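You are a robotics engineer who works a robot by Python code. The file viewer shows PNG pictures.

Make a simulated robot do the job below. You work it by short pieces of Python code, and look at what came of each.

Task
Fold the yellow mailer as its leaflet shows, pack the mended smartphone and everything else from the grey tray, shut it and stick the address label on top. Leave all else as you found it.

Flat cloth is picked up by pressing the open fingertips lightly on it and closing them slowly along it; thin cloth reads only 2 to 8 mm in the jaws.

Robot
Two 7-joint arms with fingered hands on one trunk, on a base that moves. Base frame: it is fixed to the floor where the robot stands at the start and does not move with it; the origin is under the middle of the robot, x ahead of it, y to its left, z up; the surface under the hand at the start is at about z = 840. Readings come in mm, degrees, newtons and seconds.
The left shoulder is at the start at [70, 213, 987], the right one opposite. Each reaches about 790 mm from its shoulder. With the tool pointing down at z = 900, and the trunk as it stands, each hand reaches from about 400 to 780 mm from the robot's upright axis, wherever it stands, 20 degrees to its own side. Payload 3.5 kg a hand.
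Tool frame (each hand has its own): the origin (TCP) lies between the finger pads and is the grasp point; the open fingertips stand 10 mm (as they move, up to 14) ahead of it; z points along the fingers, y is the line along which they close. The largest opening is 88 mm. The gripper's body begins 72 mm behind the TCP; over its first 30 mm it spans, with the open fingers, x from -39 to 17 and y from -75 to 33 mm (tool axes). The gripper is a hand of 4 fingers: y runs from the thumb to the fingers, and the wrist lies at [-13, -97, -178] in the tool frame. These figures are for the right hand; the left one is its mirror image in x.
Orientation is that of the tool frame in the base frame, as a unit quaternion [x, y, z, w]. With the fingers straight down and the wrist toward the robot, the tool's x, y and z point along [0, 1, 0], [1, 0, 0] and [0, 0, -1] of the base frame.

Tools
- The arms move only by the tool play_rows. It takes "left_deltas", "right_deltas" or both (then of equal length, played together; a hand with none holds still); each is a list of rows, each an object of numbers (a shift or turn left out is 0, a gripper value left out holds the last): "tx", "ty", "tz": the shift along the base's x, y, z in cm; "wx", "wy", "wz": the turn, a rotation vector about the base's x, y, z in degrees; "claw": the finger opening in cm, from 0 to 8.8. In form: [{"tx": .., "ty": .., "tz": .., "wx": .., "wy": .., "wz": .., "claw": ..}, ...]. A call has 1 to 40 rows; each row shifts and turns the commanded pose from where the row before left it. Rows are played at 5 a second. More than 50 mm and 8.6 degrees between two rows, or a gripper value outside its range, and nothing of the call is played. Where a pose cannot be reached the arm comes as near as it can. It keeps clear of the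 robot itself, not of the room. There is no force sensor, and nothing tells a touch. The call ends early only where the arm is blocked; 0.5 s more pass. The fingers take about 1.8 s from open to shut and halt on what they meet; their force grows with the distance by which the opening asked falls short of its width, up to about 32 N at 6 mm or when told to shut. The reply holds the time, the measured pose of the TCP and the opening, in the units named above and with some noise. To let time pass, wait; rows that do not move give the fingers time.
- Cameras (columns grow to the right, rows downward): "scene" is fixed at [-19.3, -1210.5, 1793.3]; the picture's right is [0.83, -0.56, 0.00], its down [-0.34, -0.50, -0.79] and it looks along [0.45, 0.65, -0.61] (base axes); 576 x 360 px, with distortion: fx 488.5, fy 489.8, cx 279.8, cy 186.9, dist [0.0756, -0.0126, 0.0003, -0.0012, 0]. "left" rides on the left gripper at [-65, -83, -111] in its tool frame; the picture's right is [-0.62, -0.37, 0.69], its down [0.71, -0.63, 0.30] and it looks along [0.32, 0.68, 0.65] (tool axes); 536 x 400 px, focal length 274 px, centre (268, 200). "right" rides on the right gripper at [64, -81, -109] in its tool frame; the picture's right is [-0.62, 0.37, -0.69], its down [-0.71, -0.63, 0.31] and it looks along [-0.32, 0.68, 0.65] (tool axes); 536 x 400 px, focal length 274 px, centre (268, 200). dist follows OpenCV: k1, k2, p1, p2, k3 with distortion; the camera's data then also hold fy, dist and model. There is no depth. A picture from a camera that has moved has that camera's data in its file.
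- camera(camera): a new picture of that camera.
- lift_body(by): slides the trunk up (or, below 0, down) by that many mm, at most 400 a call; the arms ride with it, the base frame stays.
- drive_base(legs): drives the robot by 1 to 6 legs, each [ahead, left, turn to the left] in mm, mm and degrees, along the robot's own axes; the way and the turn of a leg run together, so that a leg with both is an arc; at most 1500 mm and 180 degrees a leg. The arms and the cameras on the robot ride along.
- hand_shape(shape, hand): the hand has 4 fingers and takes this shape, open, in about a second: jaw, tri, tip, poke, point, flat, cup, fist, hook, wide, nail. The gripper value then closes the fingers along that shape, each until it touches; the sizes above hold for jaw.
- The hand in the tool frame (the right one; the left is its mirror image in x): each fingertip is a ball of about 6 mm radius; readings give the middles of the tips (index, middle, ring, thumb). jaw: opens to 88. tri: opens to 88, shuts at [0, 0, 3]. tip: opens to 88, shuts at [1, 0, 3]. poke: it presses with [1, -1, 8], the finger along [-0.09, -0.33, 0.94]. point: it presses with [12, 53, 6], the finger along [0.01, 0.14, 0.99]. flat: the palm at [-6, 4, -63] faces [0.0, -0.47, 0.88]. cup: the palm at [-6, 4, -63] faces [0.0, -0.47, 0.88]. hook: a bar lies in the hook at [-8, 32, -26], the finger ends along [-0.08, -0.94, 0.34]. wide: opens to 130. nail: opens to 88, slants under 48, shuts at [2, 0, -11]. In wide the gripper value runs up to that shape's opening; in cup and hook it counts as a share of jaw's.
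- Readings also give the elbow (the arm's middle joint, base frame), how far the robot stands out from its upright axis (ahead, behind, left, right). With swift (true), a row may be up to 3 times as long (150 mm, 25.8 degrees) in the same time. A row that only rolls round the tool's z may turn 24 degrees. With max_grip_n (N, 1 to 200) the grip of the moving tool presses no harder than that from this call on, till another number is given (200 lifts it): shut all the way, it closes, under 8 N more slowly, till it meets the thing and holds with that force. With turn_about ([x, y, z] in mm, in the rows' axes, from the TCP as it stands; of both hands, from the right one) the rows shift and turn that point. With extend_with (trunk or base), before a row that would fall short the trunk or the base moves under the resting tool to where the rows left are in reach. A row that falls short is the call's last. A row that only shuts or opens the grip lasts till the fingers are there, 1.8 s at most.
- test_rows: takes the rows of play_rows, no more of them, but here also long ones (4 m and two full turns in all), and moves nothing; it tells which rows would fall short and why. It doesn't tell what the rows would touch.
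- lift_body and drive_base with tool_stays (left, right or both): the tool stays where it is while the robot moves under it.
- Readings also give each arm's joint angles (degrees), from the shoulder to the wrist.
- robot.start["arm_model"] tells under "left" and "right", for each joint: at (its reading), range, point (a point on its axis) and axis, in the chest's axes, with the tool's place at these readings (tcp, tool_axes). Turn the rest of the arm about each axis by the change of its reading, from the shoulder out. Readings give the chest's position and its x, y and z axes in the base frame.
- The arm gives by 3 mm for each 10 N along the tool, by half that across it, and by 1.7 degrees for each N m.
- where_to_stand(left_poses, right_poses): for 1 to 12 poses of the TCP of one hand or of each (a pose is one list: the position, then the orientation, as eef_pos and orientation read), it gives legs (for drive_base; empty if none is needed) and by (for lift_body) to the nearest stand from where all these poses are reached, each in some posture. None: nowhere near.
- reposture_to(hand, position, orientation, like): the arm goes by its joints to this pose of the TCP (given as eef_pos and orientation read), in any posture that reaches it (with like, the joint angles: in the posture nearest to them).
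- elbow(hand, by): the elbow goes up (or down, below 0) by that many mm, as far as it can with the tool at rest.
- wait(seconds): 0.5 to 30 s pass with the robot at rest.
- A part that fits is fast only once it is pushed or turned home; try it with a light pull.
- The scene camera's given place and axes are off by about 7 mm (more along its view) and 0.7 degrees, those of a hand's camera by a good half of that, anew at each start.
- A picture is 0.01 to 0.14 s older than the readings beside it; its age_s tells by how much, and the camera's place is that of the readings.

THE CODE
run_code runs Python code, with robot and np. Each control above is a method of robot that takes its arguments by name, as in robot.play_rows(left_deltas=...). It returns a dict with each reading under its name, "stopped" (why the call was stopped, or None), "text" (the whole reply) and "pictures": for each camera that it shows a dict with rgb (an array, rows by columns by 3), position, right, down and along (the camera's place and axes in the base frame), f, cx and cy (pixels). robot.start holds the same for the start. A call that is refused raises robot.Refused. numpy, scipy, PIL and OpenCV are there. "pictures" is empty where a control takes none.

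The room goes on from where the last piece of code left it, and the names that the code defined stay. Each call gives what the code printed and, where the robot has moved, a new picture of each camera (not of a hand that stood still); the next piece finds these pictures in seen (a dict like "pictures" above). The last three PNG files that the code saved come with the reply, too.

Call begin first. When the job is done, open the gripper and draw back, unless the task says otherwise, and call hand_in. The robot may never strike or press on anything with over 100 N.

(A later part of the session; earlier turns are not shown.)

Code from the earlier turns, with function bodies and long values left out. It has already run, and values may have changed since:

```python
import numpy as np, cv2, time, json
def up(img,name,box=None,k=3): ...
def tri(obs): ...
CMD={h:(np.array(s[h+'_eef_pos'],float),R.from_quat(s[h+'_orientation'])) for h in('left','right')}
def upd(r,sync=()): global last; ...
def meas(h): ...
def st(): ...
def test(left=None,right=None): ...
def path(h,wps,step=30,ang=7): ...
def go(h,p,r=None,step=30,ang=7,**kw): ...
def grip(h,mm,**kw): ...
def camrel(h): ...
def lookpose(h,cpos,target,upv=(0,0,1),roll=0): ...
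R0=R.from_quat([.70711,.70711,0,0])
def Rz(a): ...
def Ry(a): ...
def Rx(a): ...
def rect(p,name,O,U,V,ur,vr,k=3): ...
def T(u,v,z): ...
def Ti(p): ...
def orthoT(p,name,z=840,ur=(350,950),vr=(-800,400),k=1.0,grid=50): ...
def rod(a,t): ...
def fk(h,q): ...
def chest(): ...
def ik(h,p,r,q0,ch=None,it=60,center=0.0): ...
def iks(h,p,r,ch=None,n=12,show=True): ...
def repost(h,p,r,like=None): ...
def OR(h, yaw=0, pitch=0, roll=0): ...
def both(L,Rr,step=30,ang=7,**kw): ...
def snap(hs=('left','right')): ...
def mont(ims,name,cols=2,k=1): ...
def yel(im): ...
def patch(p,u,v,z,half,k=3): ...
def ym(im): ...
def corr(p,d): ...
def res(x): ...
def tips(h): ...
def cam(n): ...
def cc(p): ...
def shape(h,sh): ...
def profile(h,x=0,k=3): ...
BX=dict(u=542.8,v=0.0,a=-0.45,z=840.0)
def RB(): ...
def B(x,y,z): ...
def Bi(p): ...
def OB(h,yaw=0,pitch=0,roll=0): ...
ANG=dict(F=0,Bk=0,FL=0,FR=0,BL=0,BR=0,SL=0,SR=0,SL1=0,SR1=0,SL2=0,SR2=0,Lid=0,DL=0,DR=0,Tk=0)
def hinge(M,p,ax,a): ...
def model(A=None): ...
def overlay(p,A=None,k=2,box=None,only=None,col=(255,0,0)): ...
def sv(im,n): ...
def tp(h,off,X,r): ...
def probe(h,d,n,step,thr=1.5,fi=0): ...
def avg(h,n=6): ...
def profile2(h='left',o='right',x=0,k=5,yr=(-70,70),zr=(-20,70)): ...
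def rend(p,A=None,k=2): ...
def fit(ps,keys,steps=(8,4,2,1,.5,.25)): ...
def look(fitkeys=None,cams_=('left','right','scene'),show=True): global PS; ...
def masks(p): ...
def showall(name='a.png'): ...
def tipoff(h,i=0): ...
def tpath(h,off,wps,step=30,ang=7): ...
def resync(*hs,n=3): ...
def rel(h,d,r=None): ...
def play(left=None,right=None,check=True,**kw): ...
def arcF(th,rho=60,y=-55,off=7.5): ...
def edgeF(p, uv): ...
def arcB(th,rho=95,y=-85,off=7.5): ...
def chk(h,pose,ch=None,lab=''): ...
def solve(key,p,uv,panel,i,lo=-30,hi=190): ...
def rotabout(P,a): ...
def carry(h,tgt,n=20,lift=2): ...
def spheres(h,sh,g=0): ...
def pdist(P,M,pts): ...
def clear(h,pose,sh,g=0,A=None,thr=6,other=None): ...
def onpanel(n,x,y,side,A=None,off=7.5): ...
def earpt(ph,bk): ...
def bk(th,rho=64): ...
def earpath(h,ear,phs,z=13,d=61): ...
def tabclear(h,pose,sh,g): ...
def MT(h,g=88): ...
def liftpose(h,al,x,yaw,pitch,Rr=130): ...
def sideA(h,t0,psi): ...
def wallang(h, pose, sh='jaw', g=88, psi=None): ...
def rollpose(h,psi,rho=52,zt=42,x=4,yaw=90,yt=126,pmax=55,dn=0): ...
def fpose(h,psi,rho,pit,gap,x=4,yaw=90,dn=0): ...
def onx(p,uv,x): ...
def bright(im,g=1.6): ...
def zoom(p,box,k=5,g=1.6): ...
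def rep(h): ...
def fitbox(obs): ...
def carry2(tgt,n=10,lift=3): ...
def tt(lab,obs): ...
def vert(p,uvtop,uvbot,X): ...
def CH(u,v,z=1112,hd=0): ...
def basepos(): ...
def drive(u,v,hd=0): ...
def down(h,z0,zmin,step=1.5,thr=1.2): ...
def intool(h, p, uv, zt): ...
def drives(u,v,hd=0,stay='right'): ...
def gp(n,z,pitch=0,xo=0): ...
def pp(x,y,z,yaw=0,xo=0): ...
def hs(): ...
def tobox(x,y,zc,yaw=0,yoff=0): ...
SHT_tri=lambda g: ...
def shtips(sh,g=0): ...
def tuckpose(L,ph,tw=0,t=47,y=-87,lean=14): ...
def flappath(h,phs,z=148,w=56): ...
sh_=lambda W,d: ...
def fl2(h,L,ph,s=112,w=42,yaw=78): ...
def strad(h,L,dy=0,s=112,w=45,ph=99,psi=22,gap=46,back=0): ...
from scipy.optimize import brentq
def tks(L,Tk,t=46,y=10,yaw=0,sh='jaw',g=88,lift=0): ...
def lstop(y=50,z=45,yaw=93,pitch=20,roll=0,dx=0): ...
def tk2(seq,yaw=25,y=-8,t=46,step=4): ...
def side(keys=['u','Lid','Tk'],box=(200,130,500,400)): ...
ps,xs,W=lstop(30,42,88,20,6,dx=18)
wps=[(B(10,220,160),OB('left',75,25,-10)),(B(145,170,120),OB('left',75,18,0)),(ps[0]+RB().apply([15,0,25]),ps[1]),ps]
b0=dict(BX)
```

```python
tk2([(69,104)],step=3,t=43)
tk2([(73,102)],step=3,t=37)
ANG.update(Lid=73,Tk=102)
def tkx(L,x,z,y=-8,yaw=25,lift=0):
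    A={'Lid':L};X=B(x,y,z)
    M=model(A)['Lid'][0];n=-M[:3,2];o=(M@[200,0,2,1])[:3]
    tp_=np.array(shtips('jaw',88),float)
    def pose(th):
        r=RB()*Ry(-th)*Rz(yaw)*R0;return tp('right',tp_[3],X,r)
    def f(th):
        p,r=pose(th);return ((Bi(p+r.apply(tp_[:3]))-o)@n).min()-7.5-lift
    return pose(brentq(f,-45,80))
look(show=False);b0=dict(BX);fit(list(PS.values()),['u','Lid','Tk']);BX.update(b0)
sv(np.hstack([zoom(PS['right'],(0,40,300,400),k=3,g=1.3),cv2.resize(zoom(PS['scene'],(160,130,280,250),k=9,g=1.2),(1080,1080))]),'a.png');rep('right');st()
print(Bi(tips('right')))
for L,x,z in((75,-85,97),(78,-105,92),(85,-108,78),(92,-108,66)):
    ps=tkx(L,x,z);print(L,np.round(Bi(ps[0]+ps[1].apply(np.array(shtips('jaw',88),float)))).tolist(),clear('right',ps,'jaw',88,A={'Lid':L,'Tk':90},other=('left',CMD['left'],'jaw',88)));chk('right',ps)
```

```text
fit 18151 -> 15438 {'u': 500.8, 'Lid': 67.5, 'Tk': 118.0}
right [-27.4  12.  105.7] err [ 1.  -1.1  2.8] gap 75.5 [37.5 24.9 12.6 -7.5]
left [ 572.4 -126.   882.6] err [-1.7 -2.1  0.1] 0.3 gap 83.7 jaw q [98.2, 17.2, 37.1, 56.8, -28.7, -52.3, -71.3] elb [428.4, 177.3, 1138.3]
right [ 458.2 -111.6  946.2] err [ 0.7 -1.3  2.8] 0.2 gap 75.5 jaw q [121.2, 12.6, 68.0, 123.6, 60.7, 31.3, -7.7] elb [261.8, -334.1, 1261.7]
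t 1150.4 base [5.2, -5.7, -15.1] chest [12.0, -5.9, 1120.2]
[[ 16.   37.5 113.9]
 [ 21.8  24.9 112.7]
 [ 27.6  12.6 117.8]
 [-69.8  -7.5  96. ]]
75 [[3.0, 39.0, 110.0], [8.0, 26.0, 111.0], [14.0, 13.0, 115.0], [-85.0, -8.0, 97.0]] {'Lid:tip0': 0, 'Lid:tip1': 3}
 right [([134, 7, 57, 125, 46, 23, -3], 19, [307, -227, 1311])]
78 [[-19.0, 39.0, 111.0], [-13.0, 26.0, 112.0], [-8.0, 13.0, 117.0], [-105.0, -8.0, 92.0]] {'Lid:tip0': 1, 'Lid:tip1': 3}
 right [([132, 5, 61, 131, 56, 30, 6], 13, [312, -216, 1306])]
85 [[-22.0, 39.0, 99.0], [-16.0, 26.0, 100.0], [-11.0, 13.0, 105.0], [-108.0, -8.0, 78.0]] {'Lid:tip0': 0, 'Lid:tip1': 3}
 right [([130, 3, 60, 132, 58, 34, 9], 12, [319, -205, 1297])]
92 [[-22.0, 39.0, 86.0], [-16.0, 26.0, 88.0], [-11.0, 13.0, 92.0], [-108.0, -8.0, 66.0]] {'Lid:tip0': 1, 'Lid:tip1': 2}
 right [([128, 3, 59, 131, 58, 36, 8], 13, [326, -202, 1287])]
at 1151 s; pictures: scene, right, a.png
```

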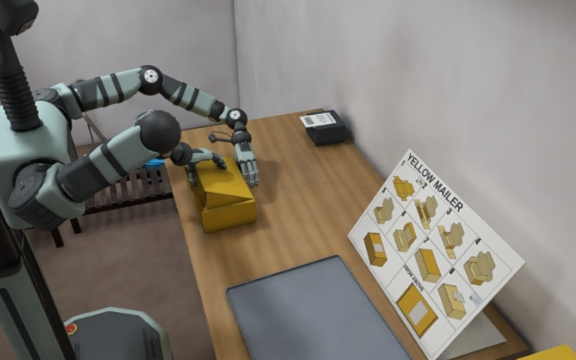

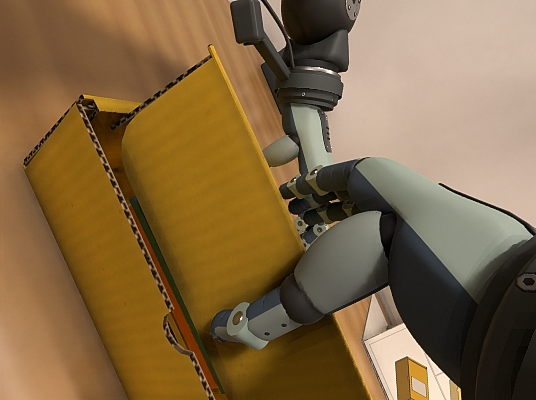

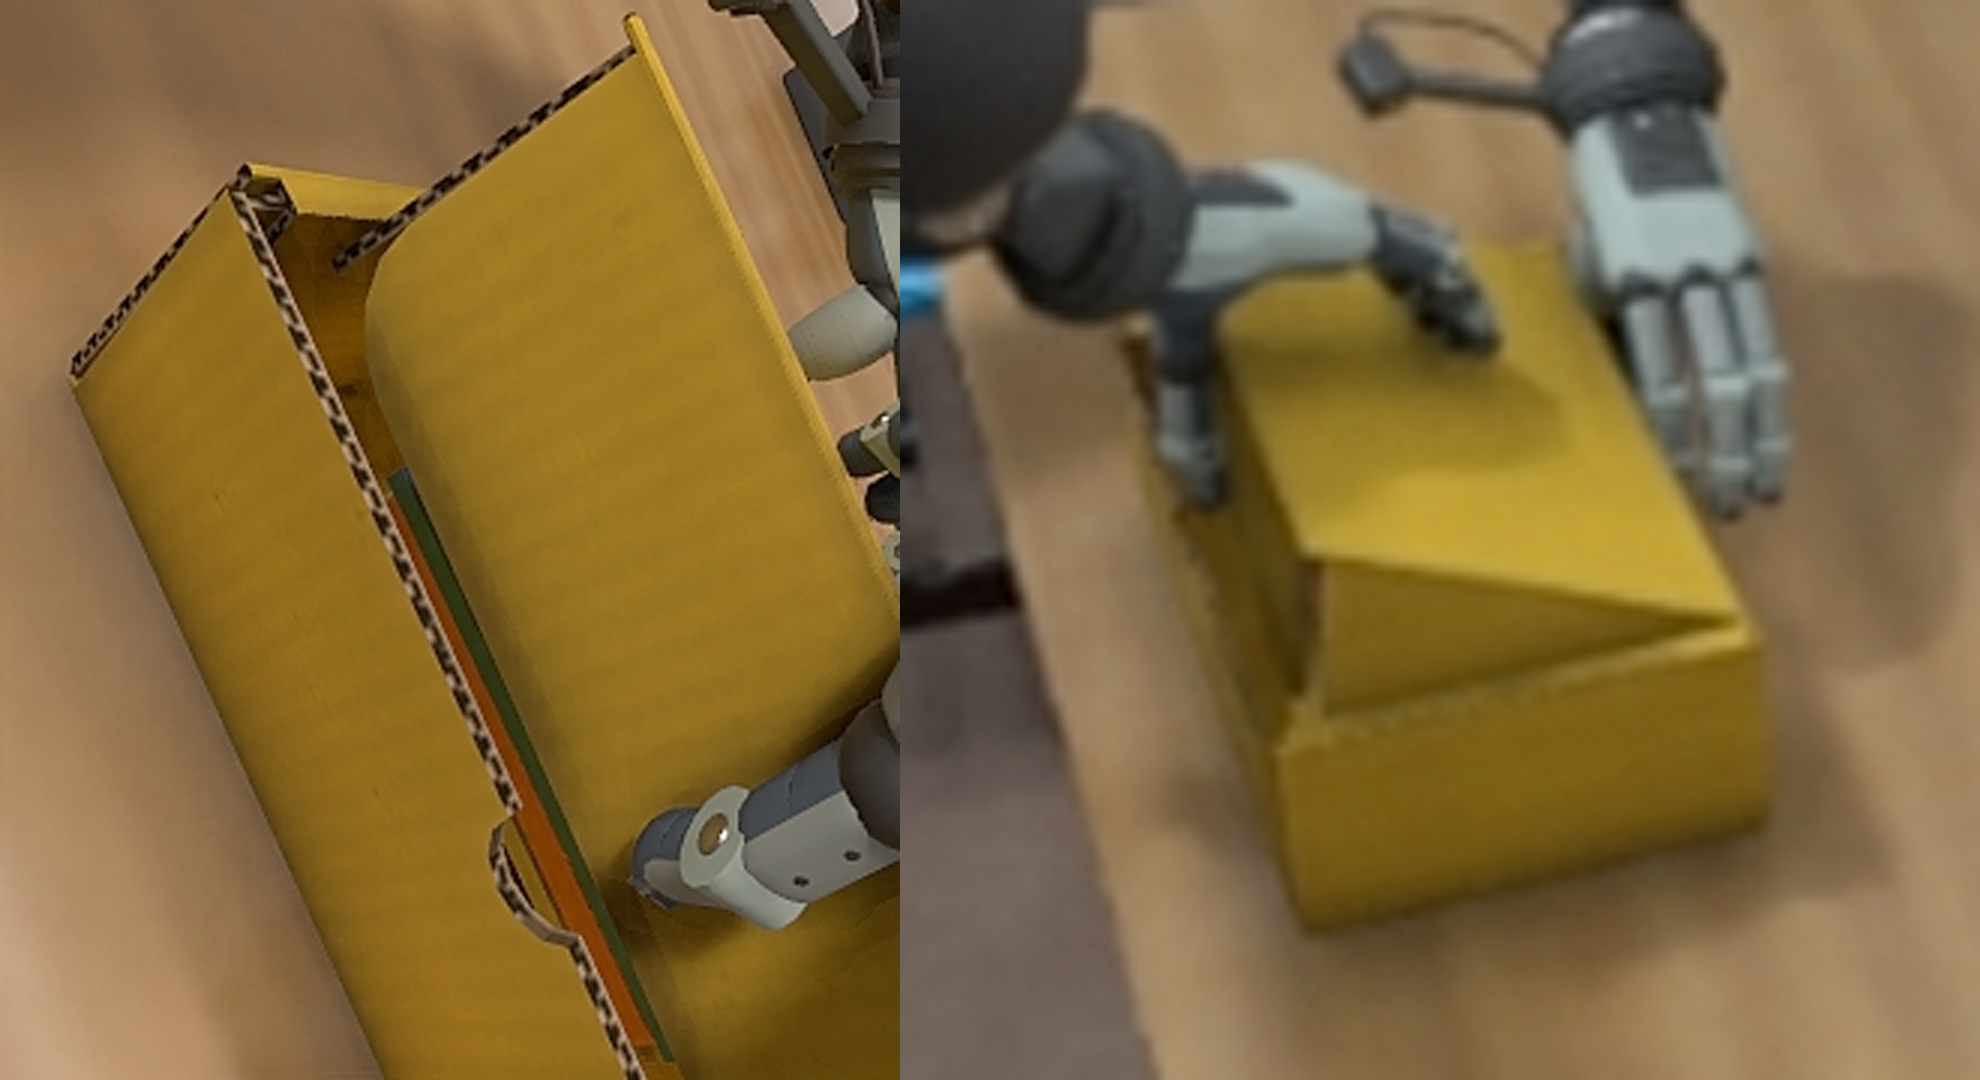

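```python
play(right=path('right',[tkx(76,-78,98),tkx(78,-90,98),tkx(80,-104,93)],step=3,ang=2))
ANG.update(Lid=76,Tk=98)
def chkpic(keys=['u','Lid']):
    look(show=False);b0=dict(BX);fit(list(PS.values()),keys);BX.update(b0)
    sv(np.hstack([zoom(PS['right'],(0,40,300,400),k=3,g=1.3),cv2.resize(zoom(PS['scene'],(160,130,280,250),k=9,g=1.2),(1080,1080))]),'a.png');rep('right');print(Bi(tips('right')))
chkpic(['u','Lid','F'])
```

```text
fit 17233 -> 15348 {'u': 496.5, 'Lid': 78.0, 'F': 113.0}
right [-58.   11.5 104.2] err [ 1.7 -1.7  1.6] gap 80.0 [34.2 24.4 12.1 -9.7]
[[ -20.8   34.2  106.5]
 [  -8.4   24.4  108.6]
 [  -2.4   12.1  113.5]
 [-102.3   -9.7   95.9]]
at 1156 s; pictures: scene, right, a.png
```

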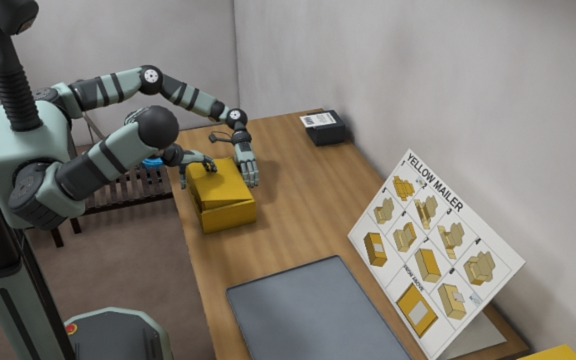

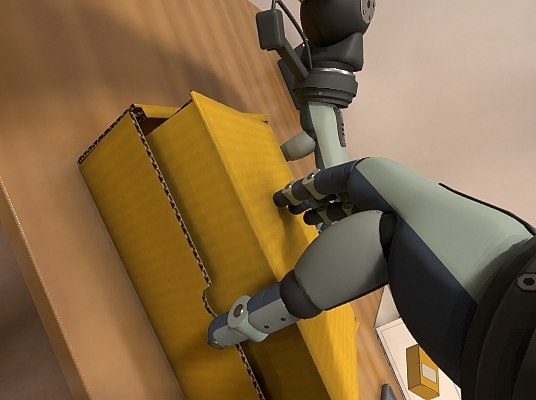

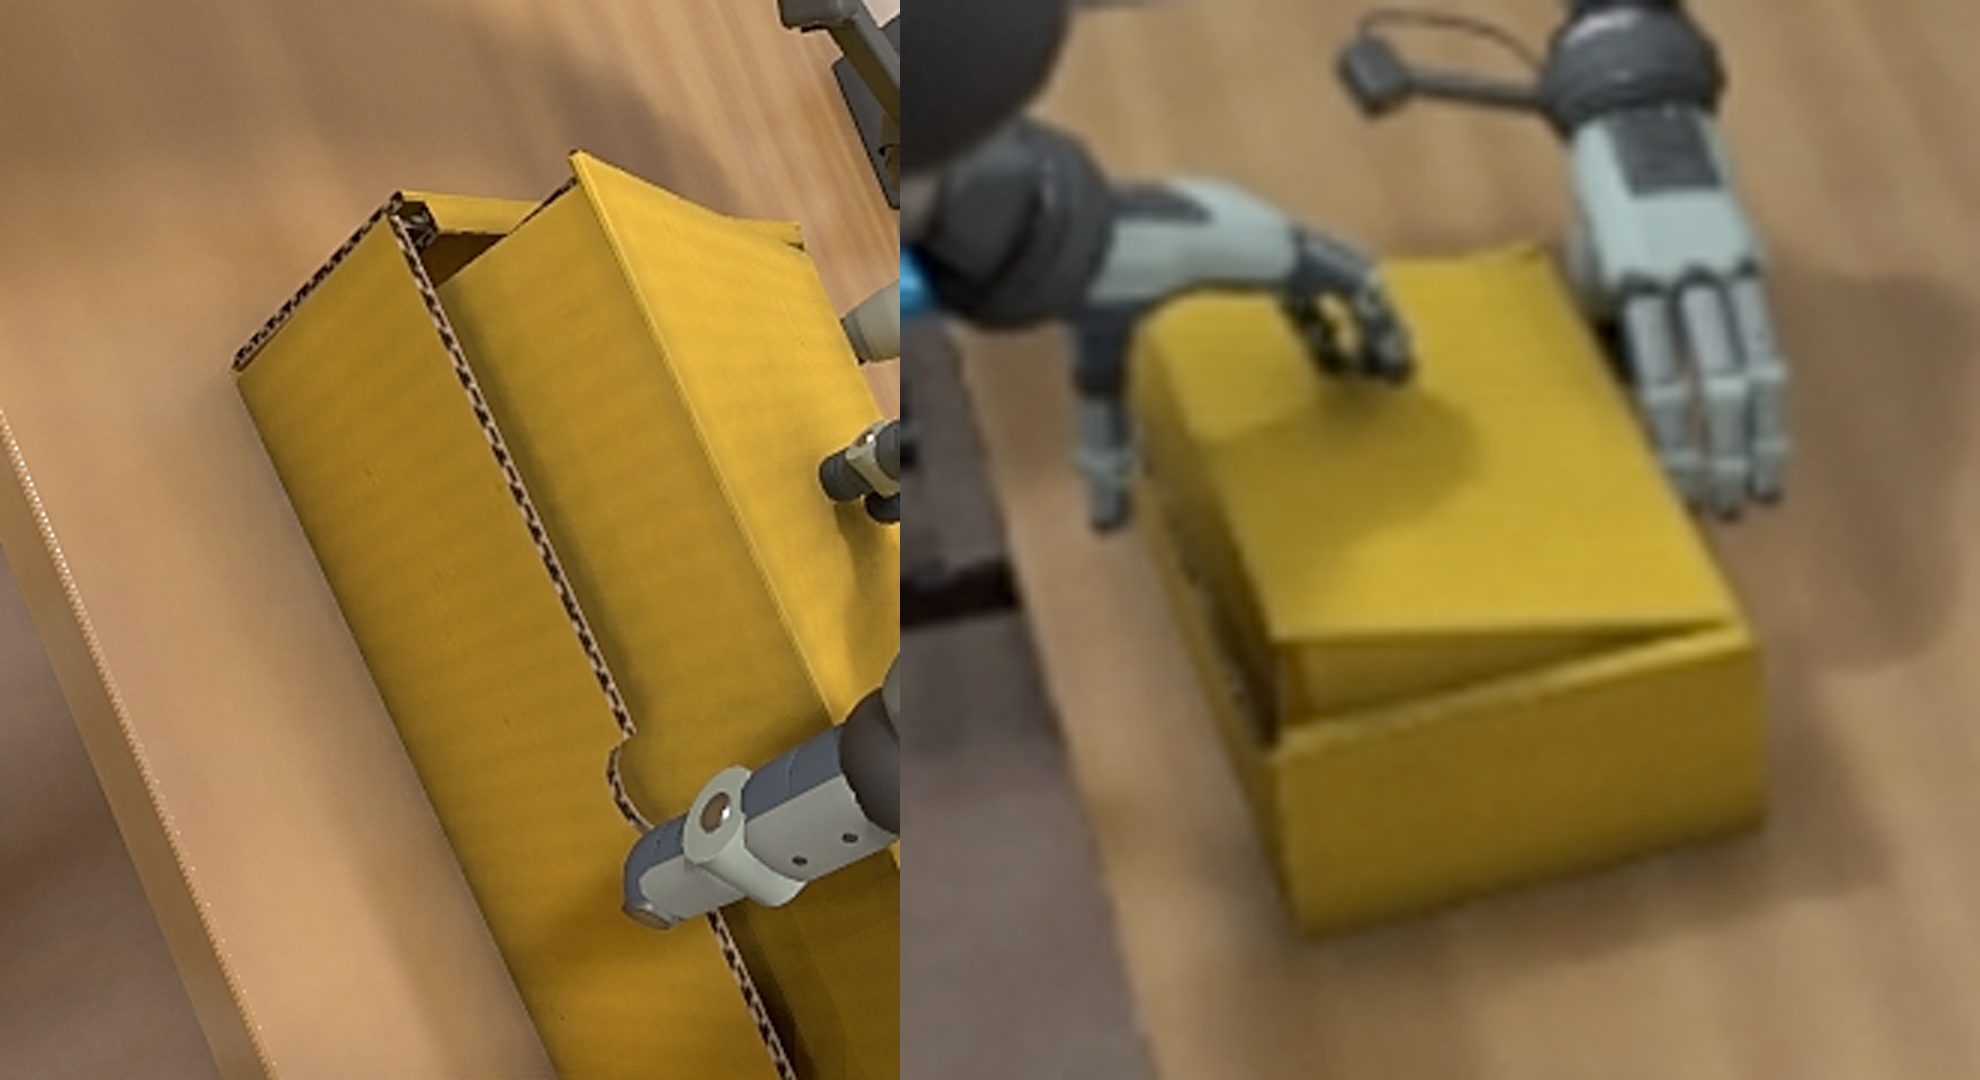

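```python
ANG.update(F=88);BX['u']=497.5
play(right=path('right',[tkx(85,-112,82),tkx(90,-116,72)],step=3,ang=2))
ANG.update(Lid=89,Tk=90)
chkpic(['u','Lid'])
```

```text
fit 16348 -> 16330 {'u': 497.5, 'Lid': 87.0}
right [-70.8  12.   86.1] err [ 1.3 -1.2  2.4] gap 80.3 [34.1 24.5 12.2 -8.8]
[[ -34.8   34.1   89.6]
 [ -21.5   24.5   93. ]
 [ -15.8   12.2   98.1]
 [-114.9   -8.8   75.6]]
at 1160 s; pictures: scene, right, a.png
```

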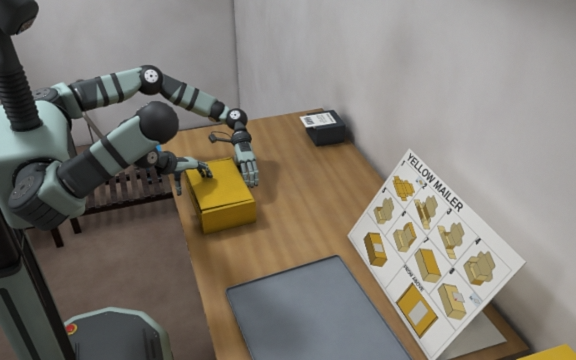

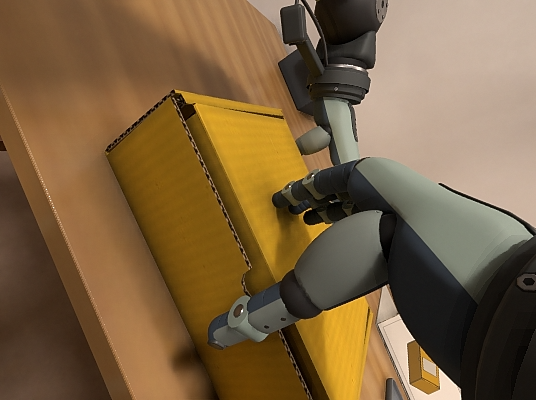

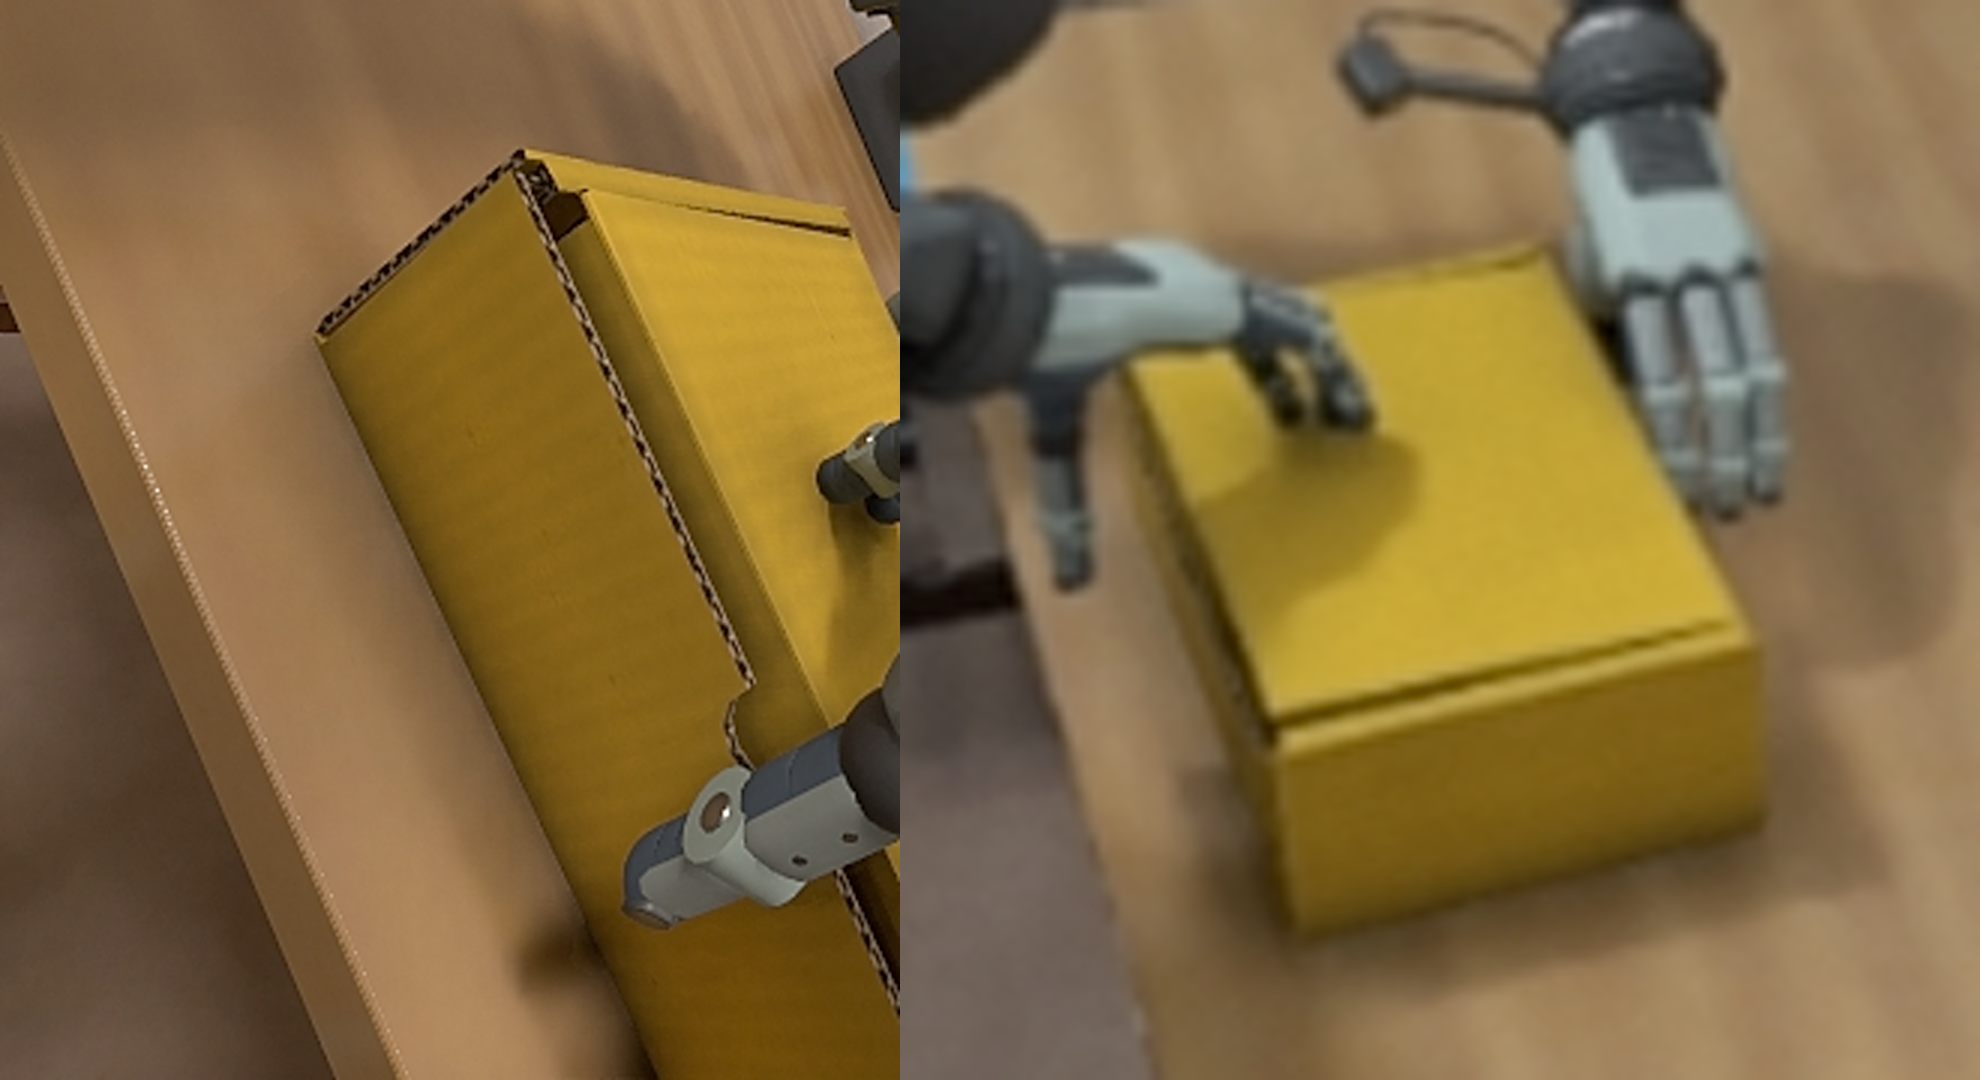

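```python
for i in range(4):
    go('right',CMD['right'][0]-[0,0,2]);print(np.round(Bi(tips('right'))[:2],1).tolist(),np.round(meas('right')[0]-CMD['right'][0],1))
upd(robot.wait(seconds=6))
ANG.update(Lid=92,Tk=88)
chkpic(['u','Lid'])
```

```text
[[-35.9, 32.8, 87.3], [-21.7, 23.4, 90.6]] [ 0.5 -2.6  2.1]
[[-35.1, 34.3, 85.7], [-20.9, 25.0, 88.9]] [ 1.7 -1.3  2.3]
[[-36.5, 34.3, 82.6], [-22.3, 24.9, 85.8]] [ 0.3 -1.   1.2]
[[-37.6, 35.2, 81.7], [-22.8, 26.5, 84.9]] [0.2 0.5 2.4]
fit 16545 -> 16328 {'u': 498.0, 'Lid': 119.5}
right [-70.9  11.5  77.7] err [ 1.2 -1.6  2. ] gap 79.5 [33.6 24.2 11.8 -9.3]
[[ -35.6   33.6   82.3]
 [ -21.6   24.2   84.4]
 [ -15.8   11.8   89.5]
 [-115.    -9.3   67.4]]
at 1171 s; pictures: scene, right, a.png
```

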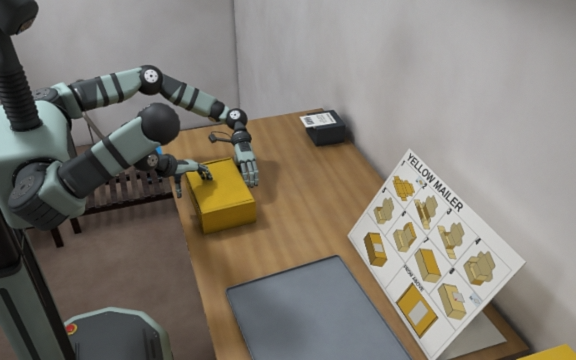

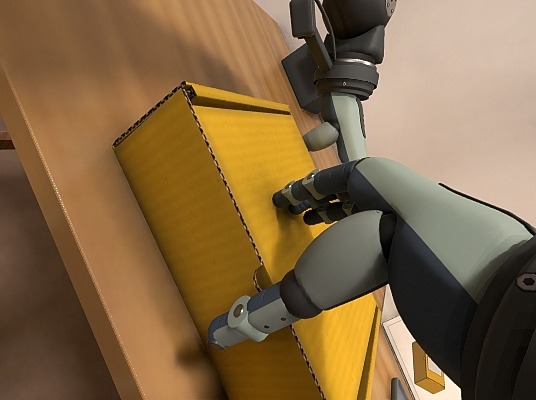

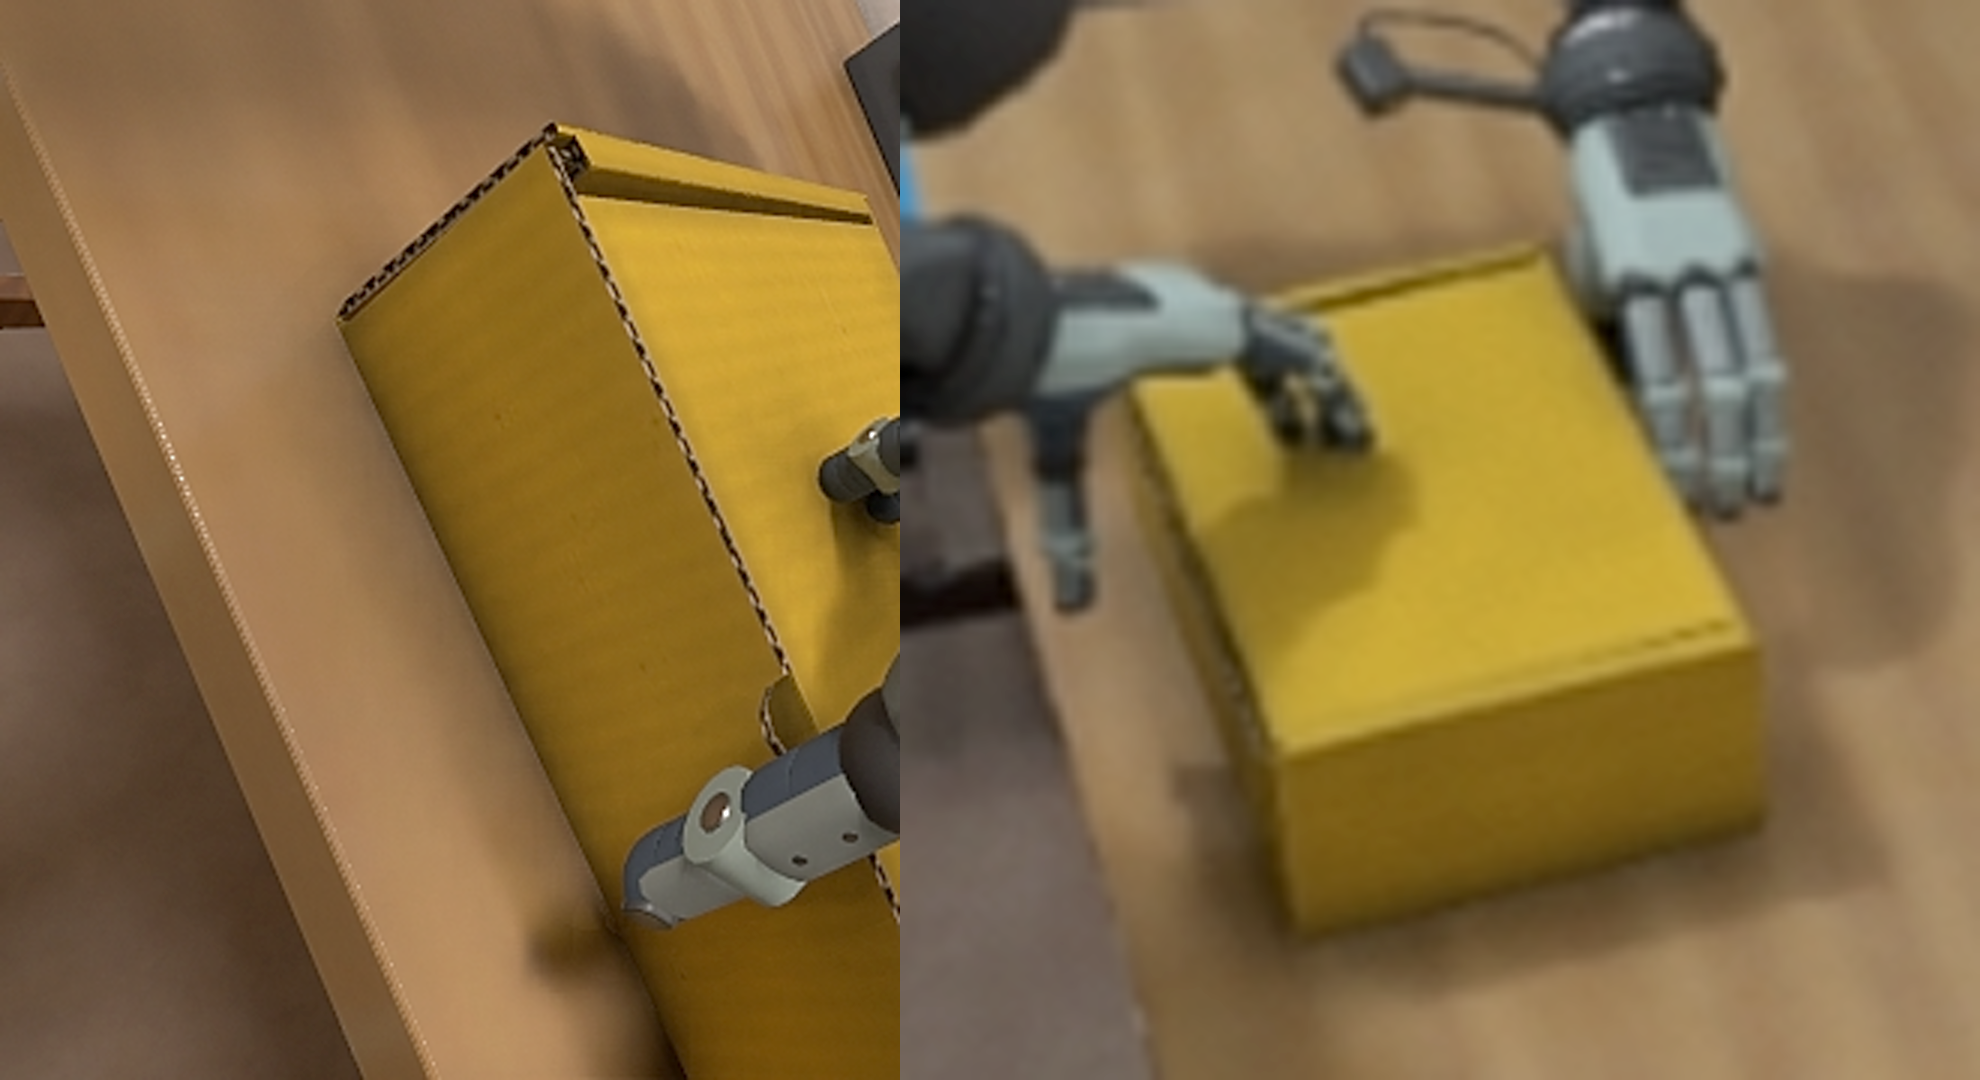

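```python
ANG.update(Lid=92,Tk=88,DL=90,DR=90)
go('right',CMD['right'][0]+[0,0,14],step=2)
go('right',*rel('right',[-10,-20,30]),step=10)
upd(robot.wait(seconds=3))
chkpic(['u'])
```

```text
fit 13564 -> 13564 {'u': 497.5}
right [-80.8  -6.8 119.2] err [ 1.4  0.1 -0.5] gap 88.2 [ 19.3   5.9  -6.4 -27.8]
[[ -37.8   19.3  126.3]
 [ -31.4    5.9  125.8]
 [ -25.6   -6.4  130.9]
 [-124.8  -27.8  109. ]]
at 1180 s; pictures: scene, right, a.png
```

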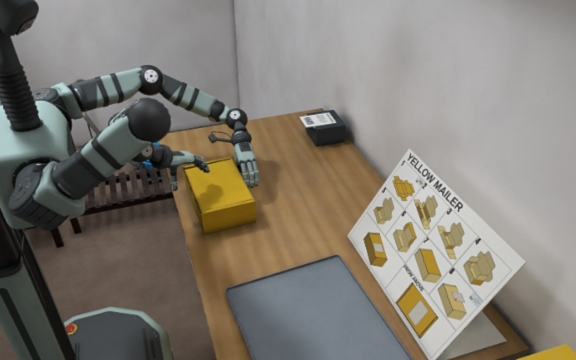

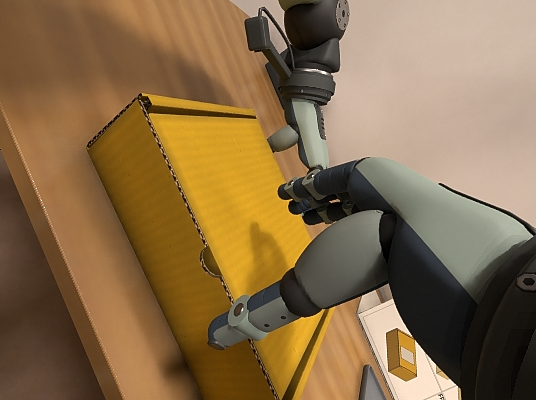

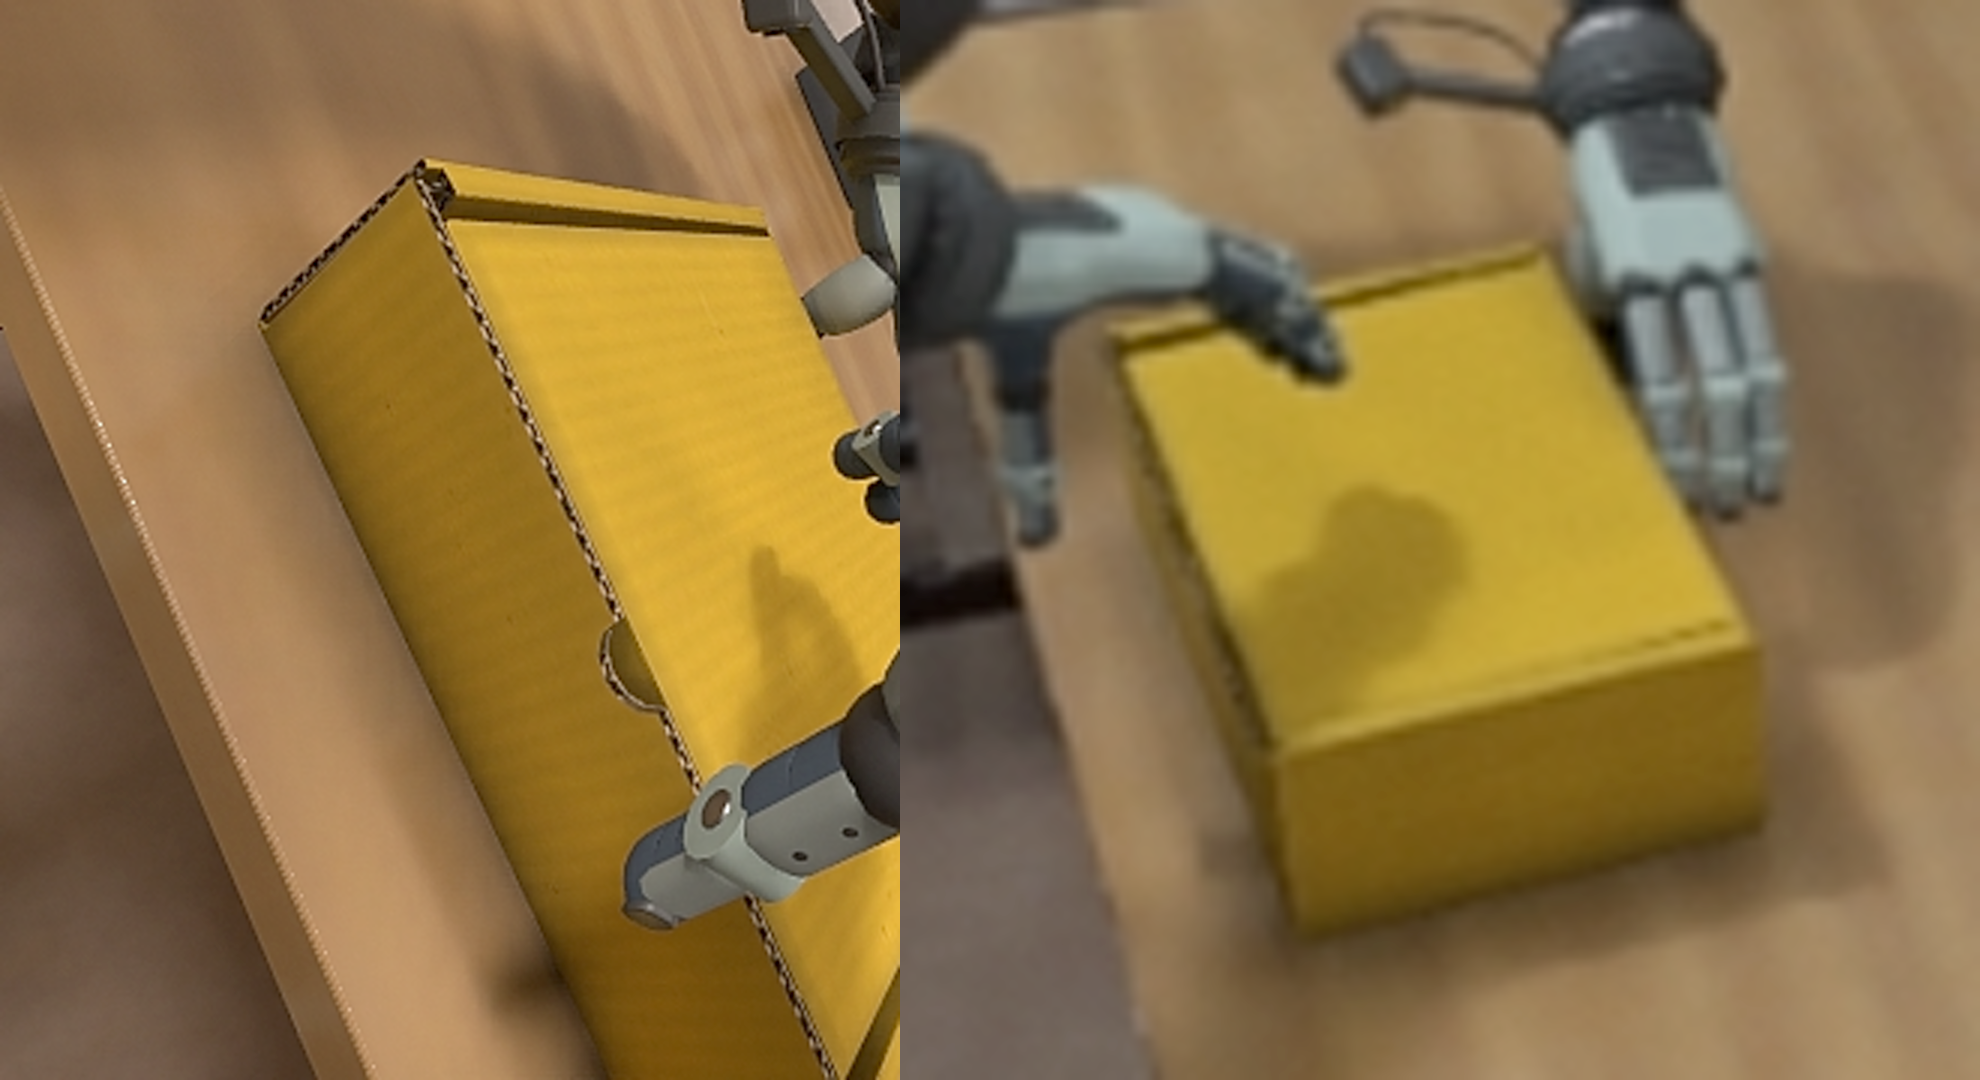

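```python
go('left',*rel('left',[25,0,10]),step=8)
go('left',*rel('left',[10,60,120]),step=25)
go('right',B(-60,-230,200),OB('right',10,20),step=30)
go('left',T(660,200,1040),OR('left',20,25),step=30)
look(show=False)
sv(np.hstack([up(PS['left']['rgb'],2) if False else cv2.resize(PS['left']['rgb'],None,fx=2,fy=2,interpolation=cv2.INTER_CUBIC),cv2.resize(zoom(PS['scene'],(285,95,365,155),k=11,g=1.2),(880,800))]),'a.png');st()
```

```text
Traceback (most recent call last):
  File "code194", line 3, in <module>
    go('right',B(-60,-230,200),OB('right',10,20),step=30)
    ~~^^^^^^^^^^^^^^^^^^^^^^^^^^^^^^^^^^^^^^^^^^^^^^^^^^^
  File "code3", line 60, in go
    return play(**{h:path(h,[(p,r)],step,ang)},**kw)
  File "code31", line 12, in play
    raise RuntimeError('NOT PLAYED: '+t)
RuntimeError: NOT PLAYED: right hand would fall short: row 3, 4, 5, 6, 7, 8 (row 3: joint 4 at its end (1 is at the shoulder); short by 29.0 mm and 2.0 degrees; the last pose is in reach with the trunk moved by -50.0 mm; with extend_with the robot looks for a place from which the rows are in reach)
right fingertips at the last pose, as now bent (base frame): [[413.0, -336.0, 1056.0], [413.0, -350.0, 1054.0], [411.0, -364.0, 1058.0], [319.0, -334.0, 1023.0]]
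at 1183 s; pictures: scene, left
```

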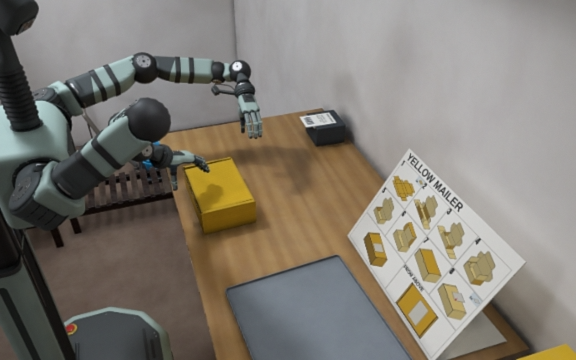

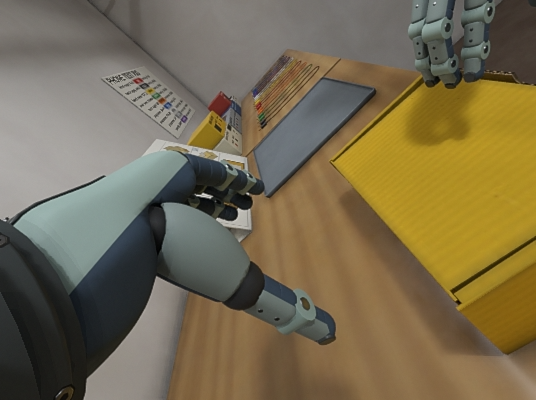

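```python
play(right=path('right',[(B(-30,-60,170),OB('right',20,12)),(B(30,-280,190),OB('right',10,12))],step=30))
go('left',T(680,200,1020),OR('left',0,25),step=30)
look(show=False)
sv(np.hstack([cv2.resize(PS['left']['rgb'],None,fx=2,fy=2,interpolation=cv2.INTER_CUBIC),cv2.resize(zoom(PS['scene'],(285,95,365,168),k=11,g=1.2),(880,800))]),'a.png');st()
```

```text
left [ 708.2   16.8 1021.3] err [-0.4 -0.4  1.3] 0.1 gap 85.0 jaw q [134.9, 24.6, 29.2, 96.1, 22.5, 21.1, -23.3] elb [365.5, 234.6, 1293.5]
right [ 439.8 -408.8 1032.3] err [ 0.6 -0.5  1.8] 0.4 gap 88.2 jaw q [131.6, 68.2, 66.8, 117.8, 58.8, 9.9, -51.6] elb [59.6, -514.4, 1202.2]
t 1189.4 base [5.2, -5.7, -15.1] chest [12.1, -6.6, 1121.5]
at 1189 s; pictures: scene, right, left, a.png
```

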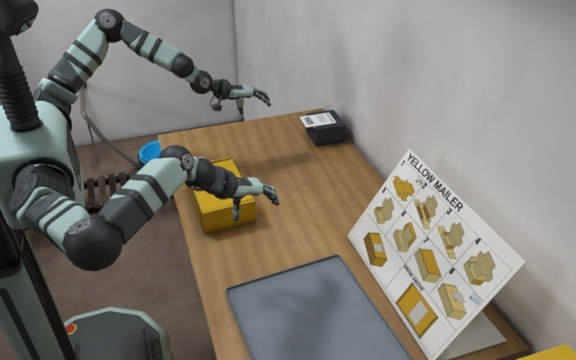

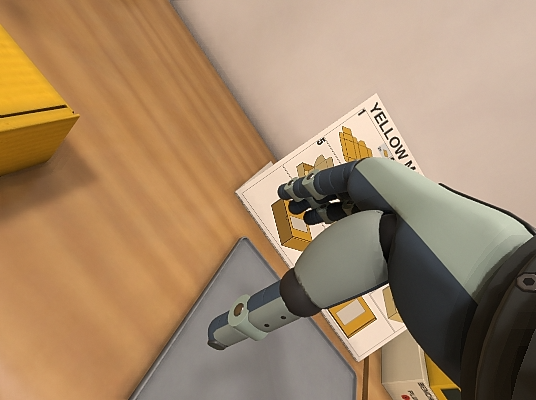

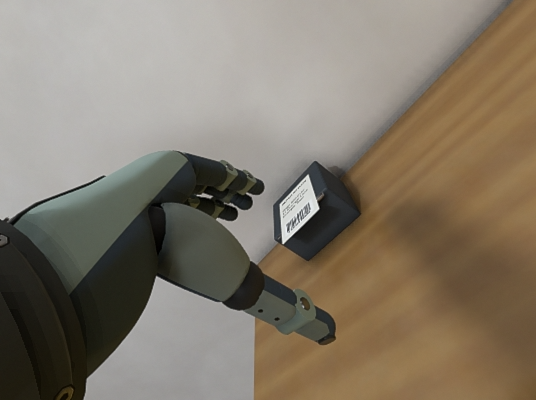

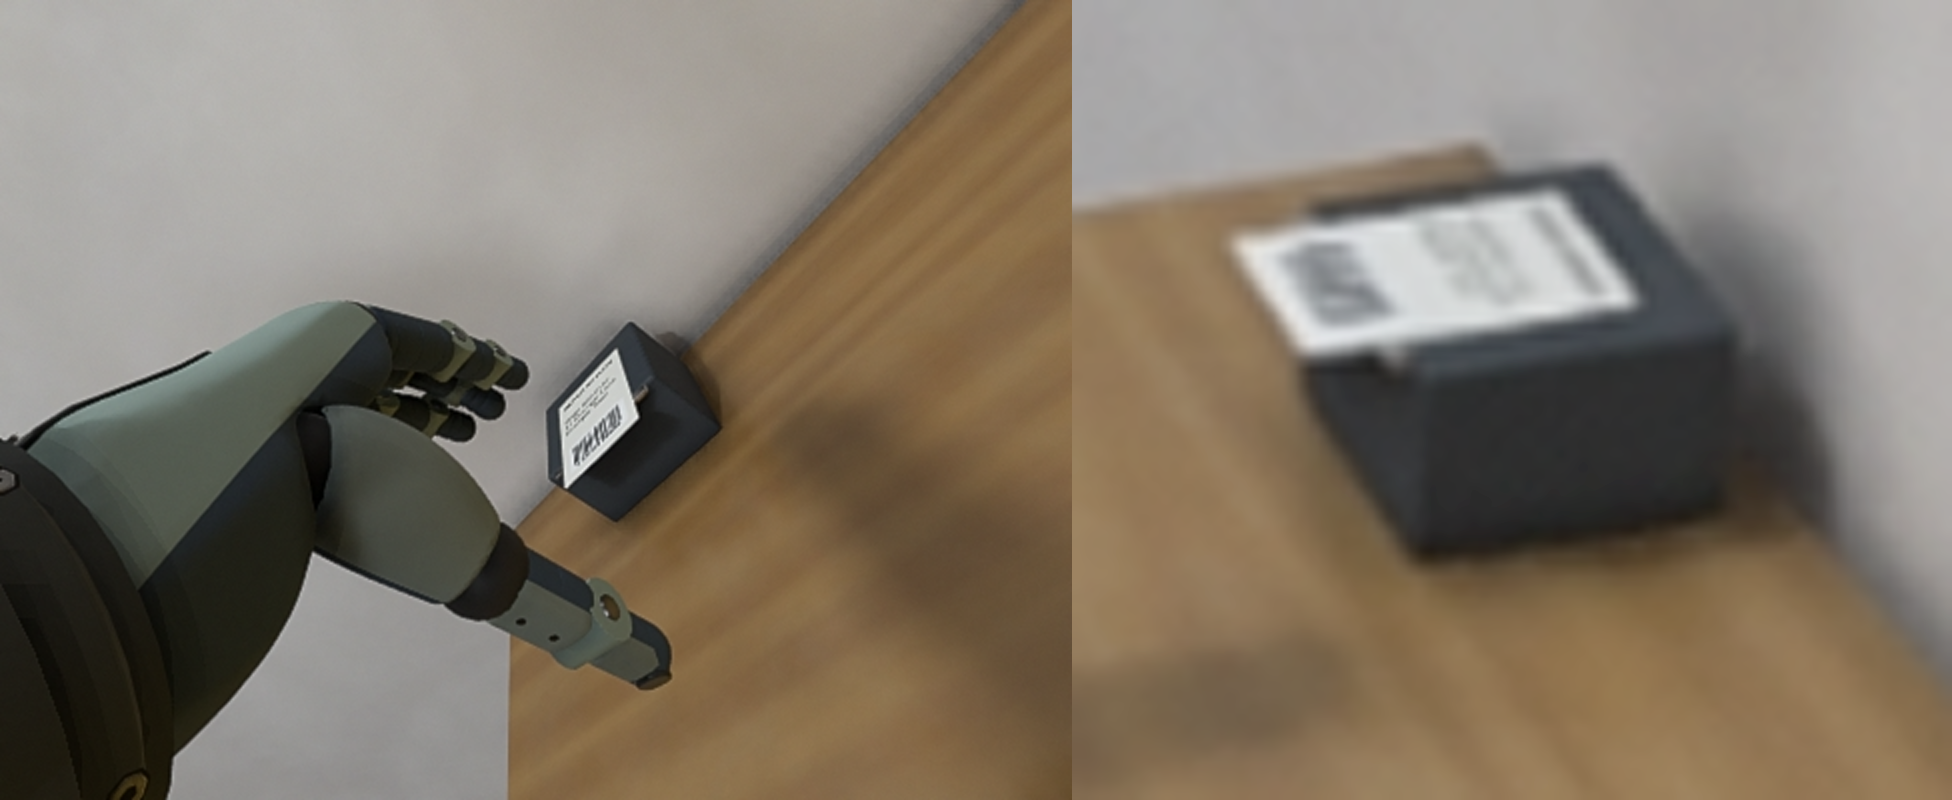

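```python
P1=dict(PS)
go('left',T(760,230,1040),OR('left',0,5),step=30)
go('right',T(640,-480,1050),OR('right',-10,30),step=30)
look(show=False);P2=dict(PS)
sv(cv2.resize(PS['left']['rgb'],None,fx=3,fy=3,interpolation=cv2.INTER_CUBIC),'a.png')
sv(cv2.resize(PS['right']['rgb'],None,fx=3,fy=3,interpolation=cv2.INTER_CUBIC),'b.png')
```

```text
at 1193 s; pictures: scene, right, left, a.png, b.png
```

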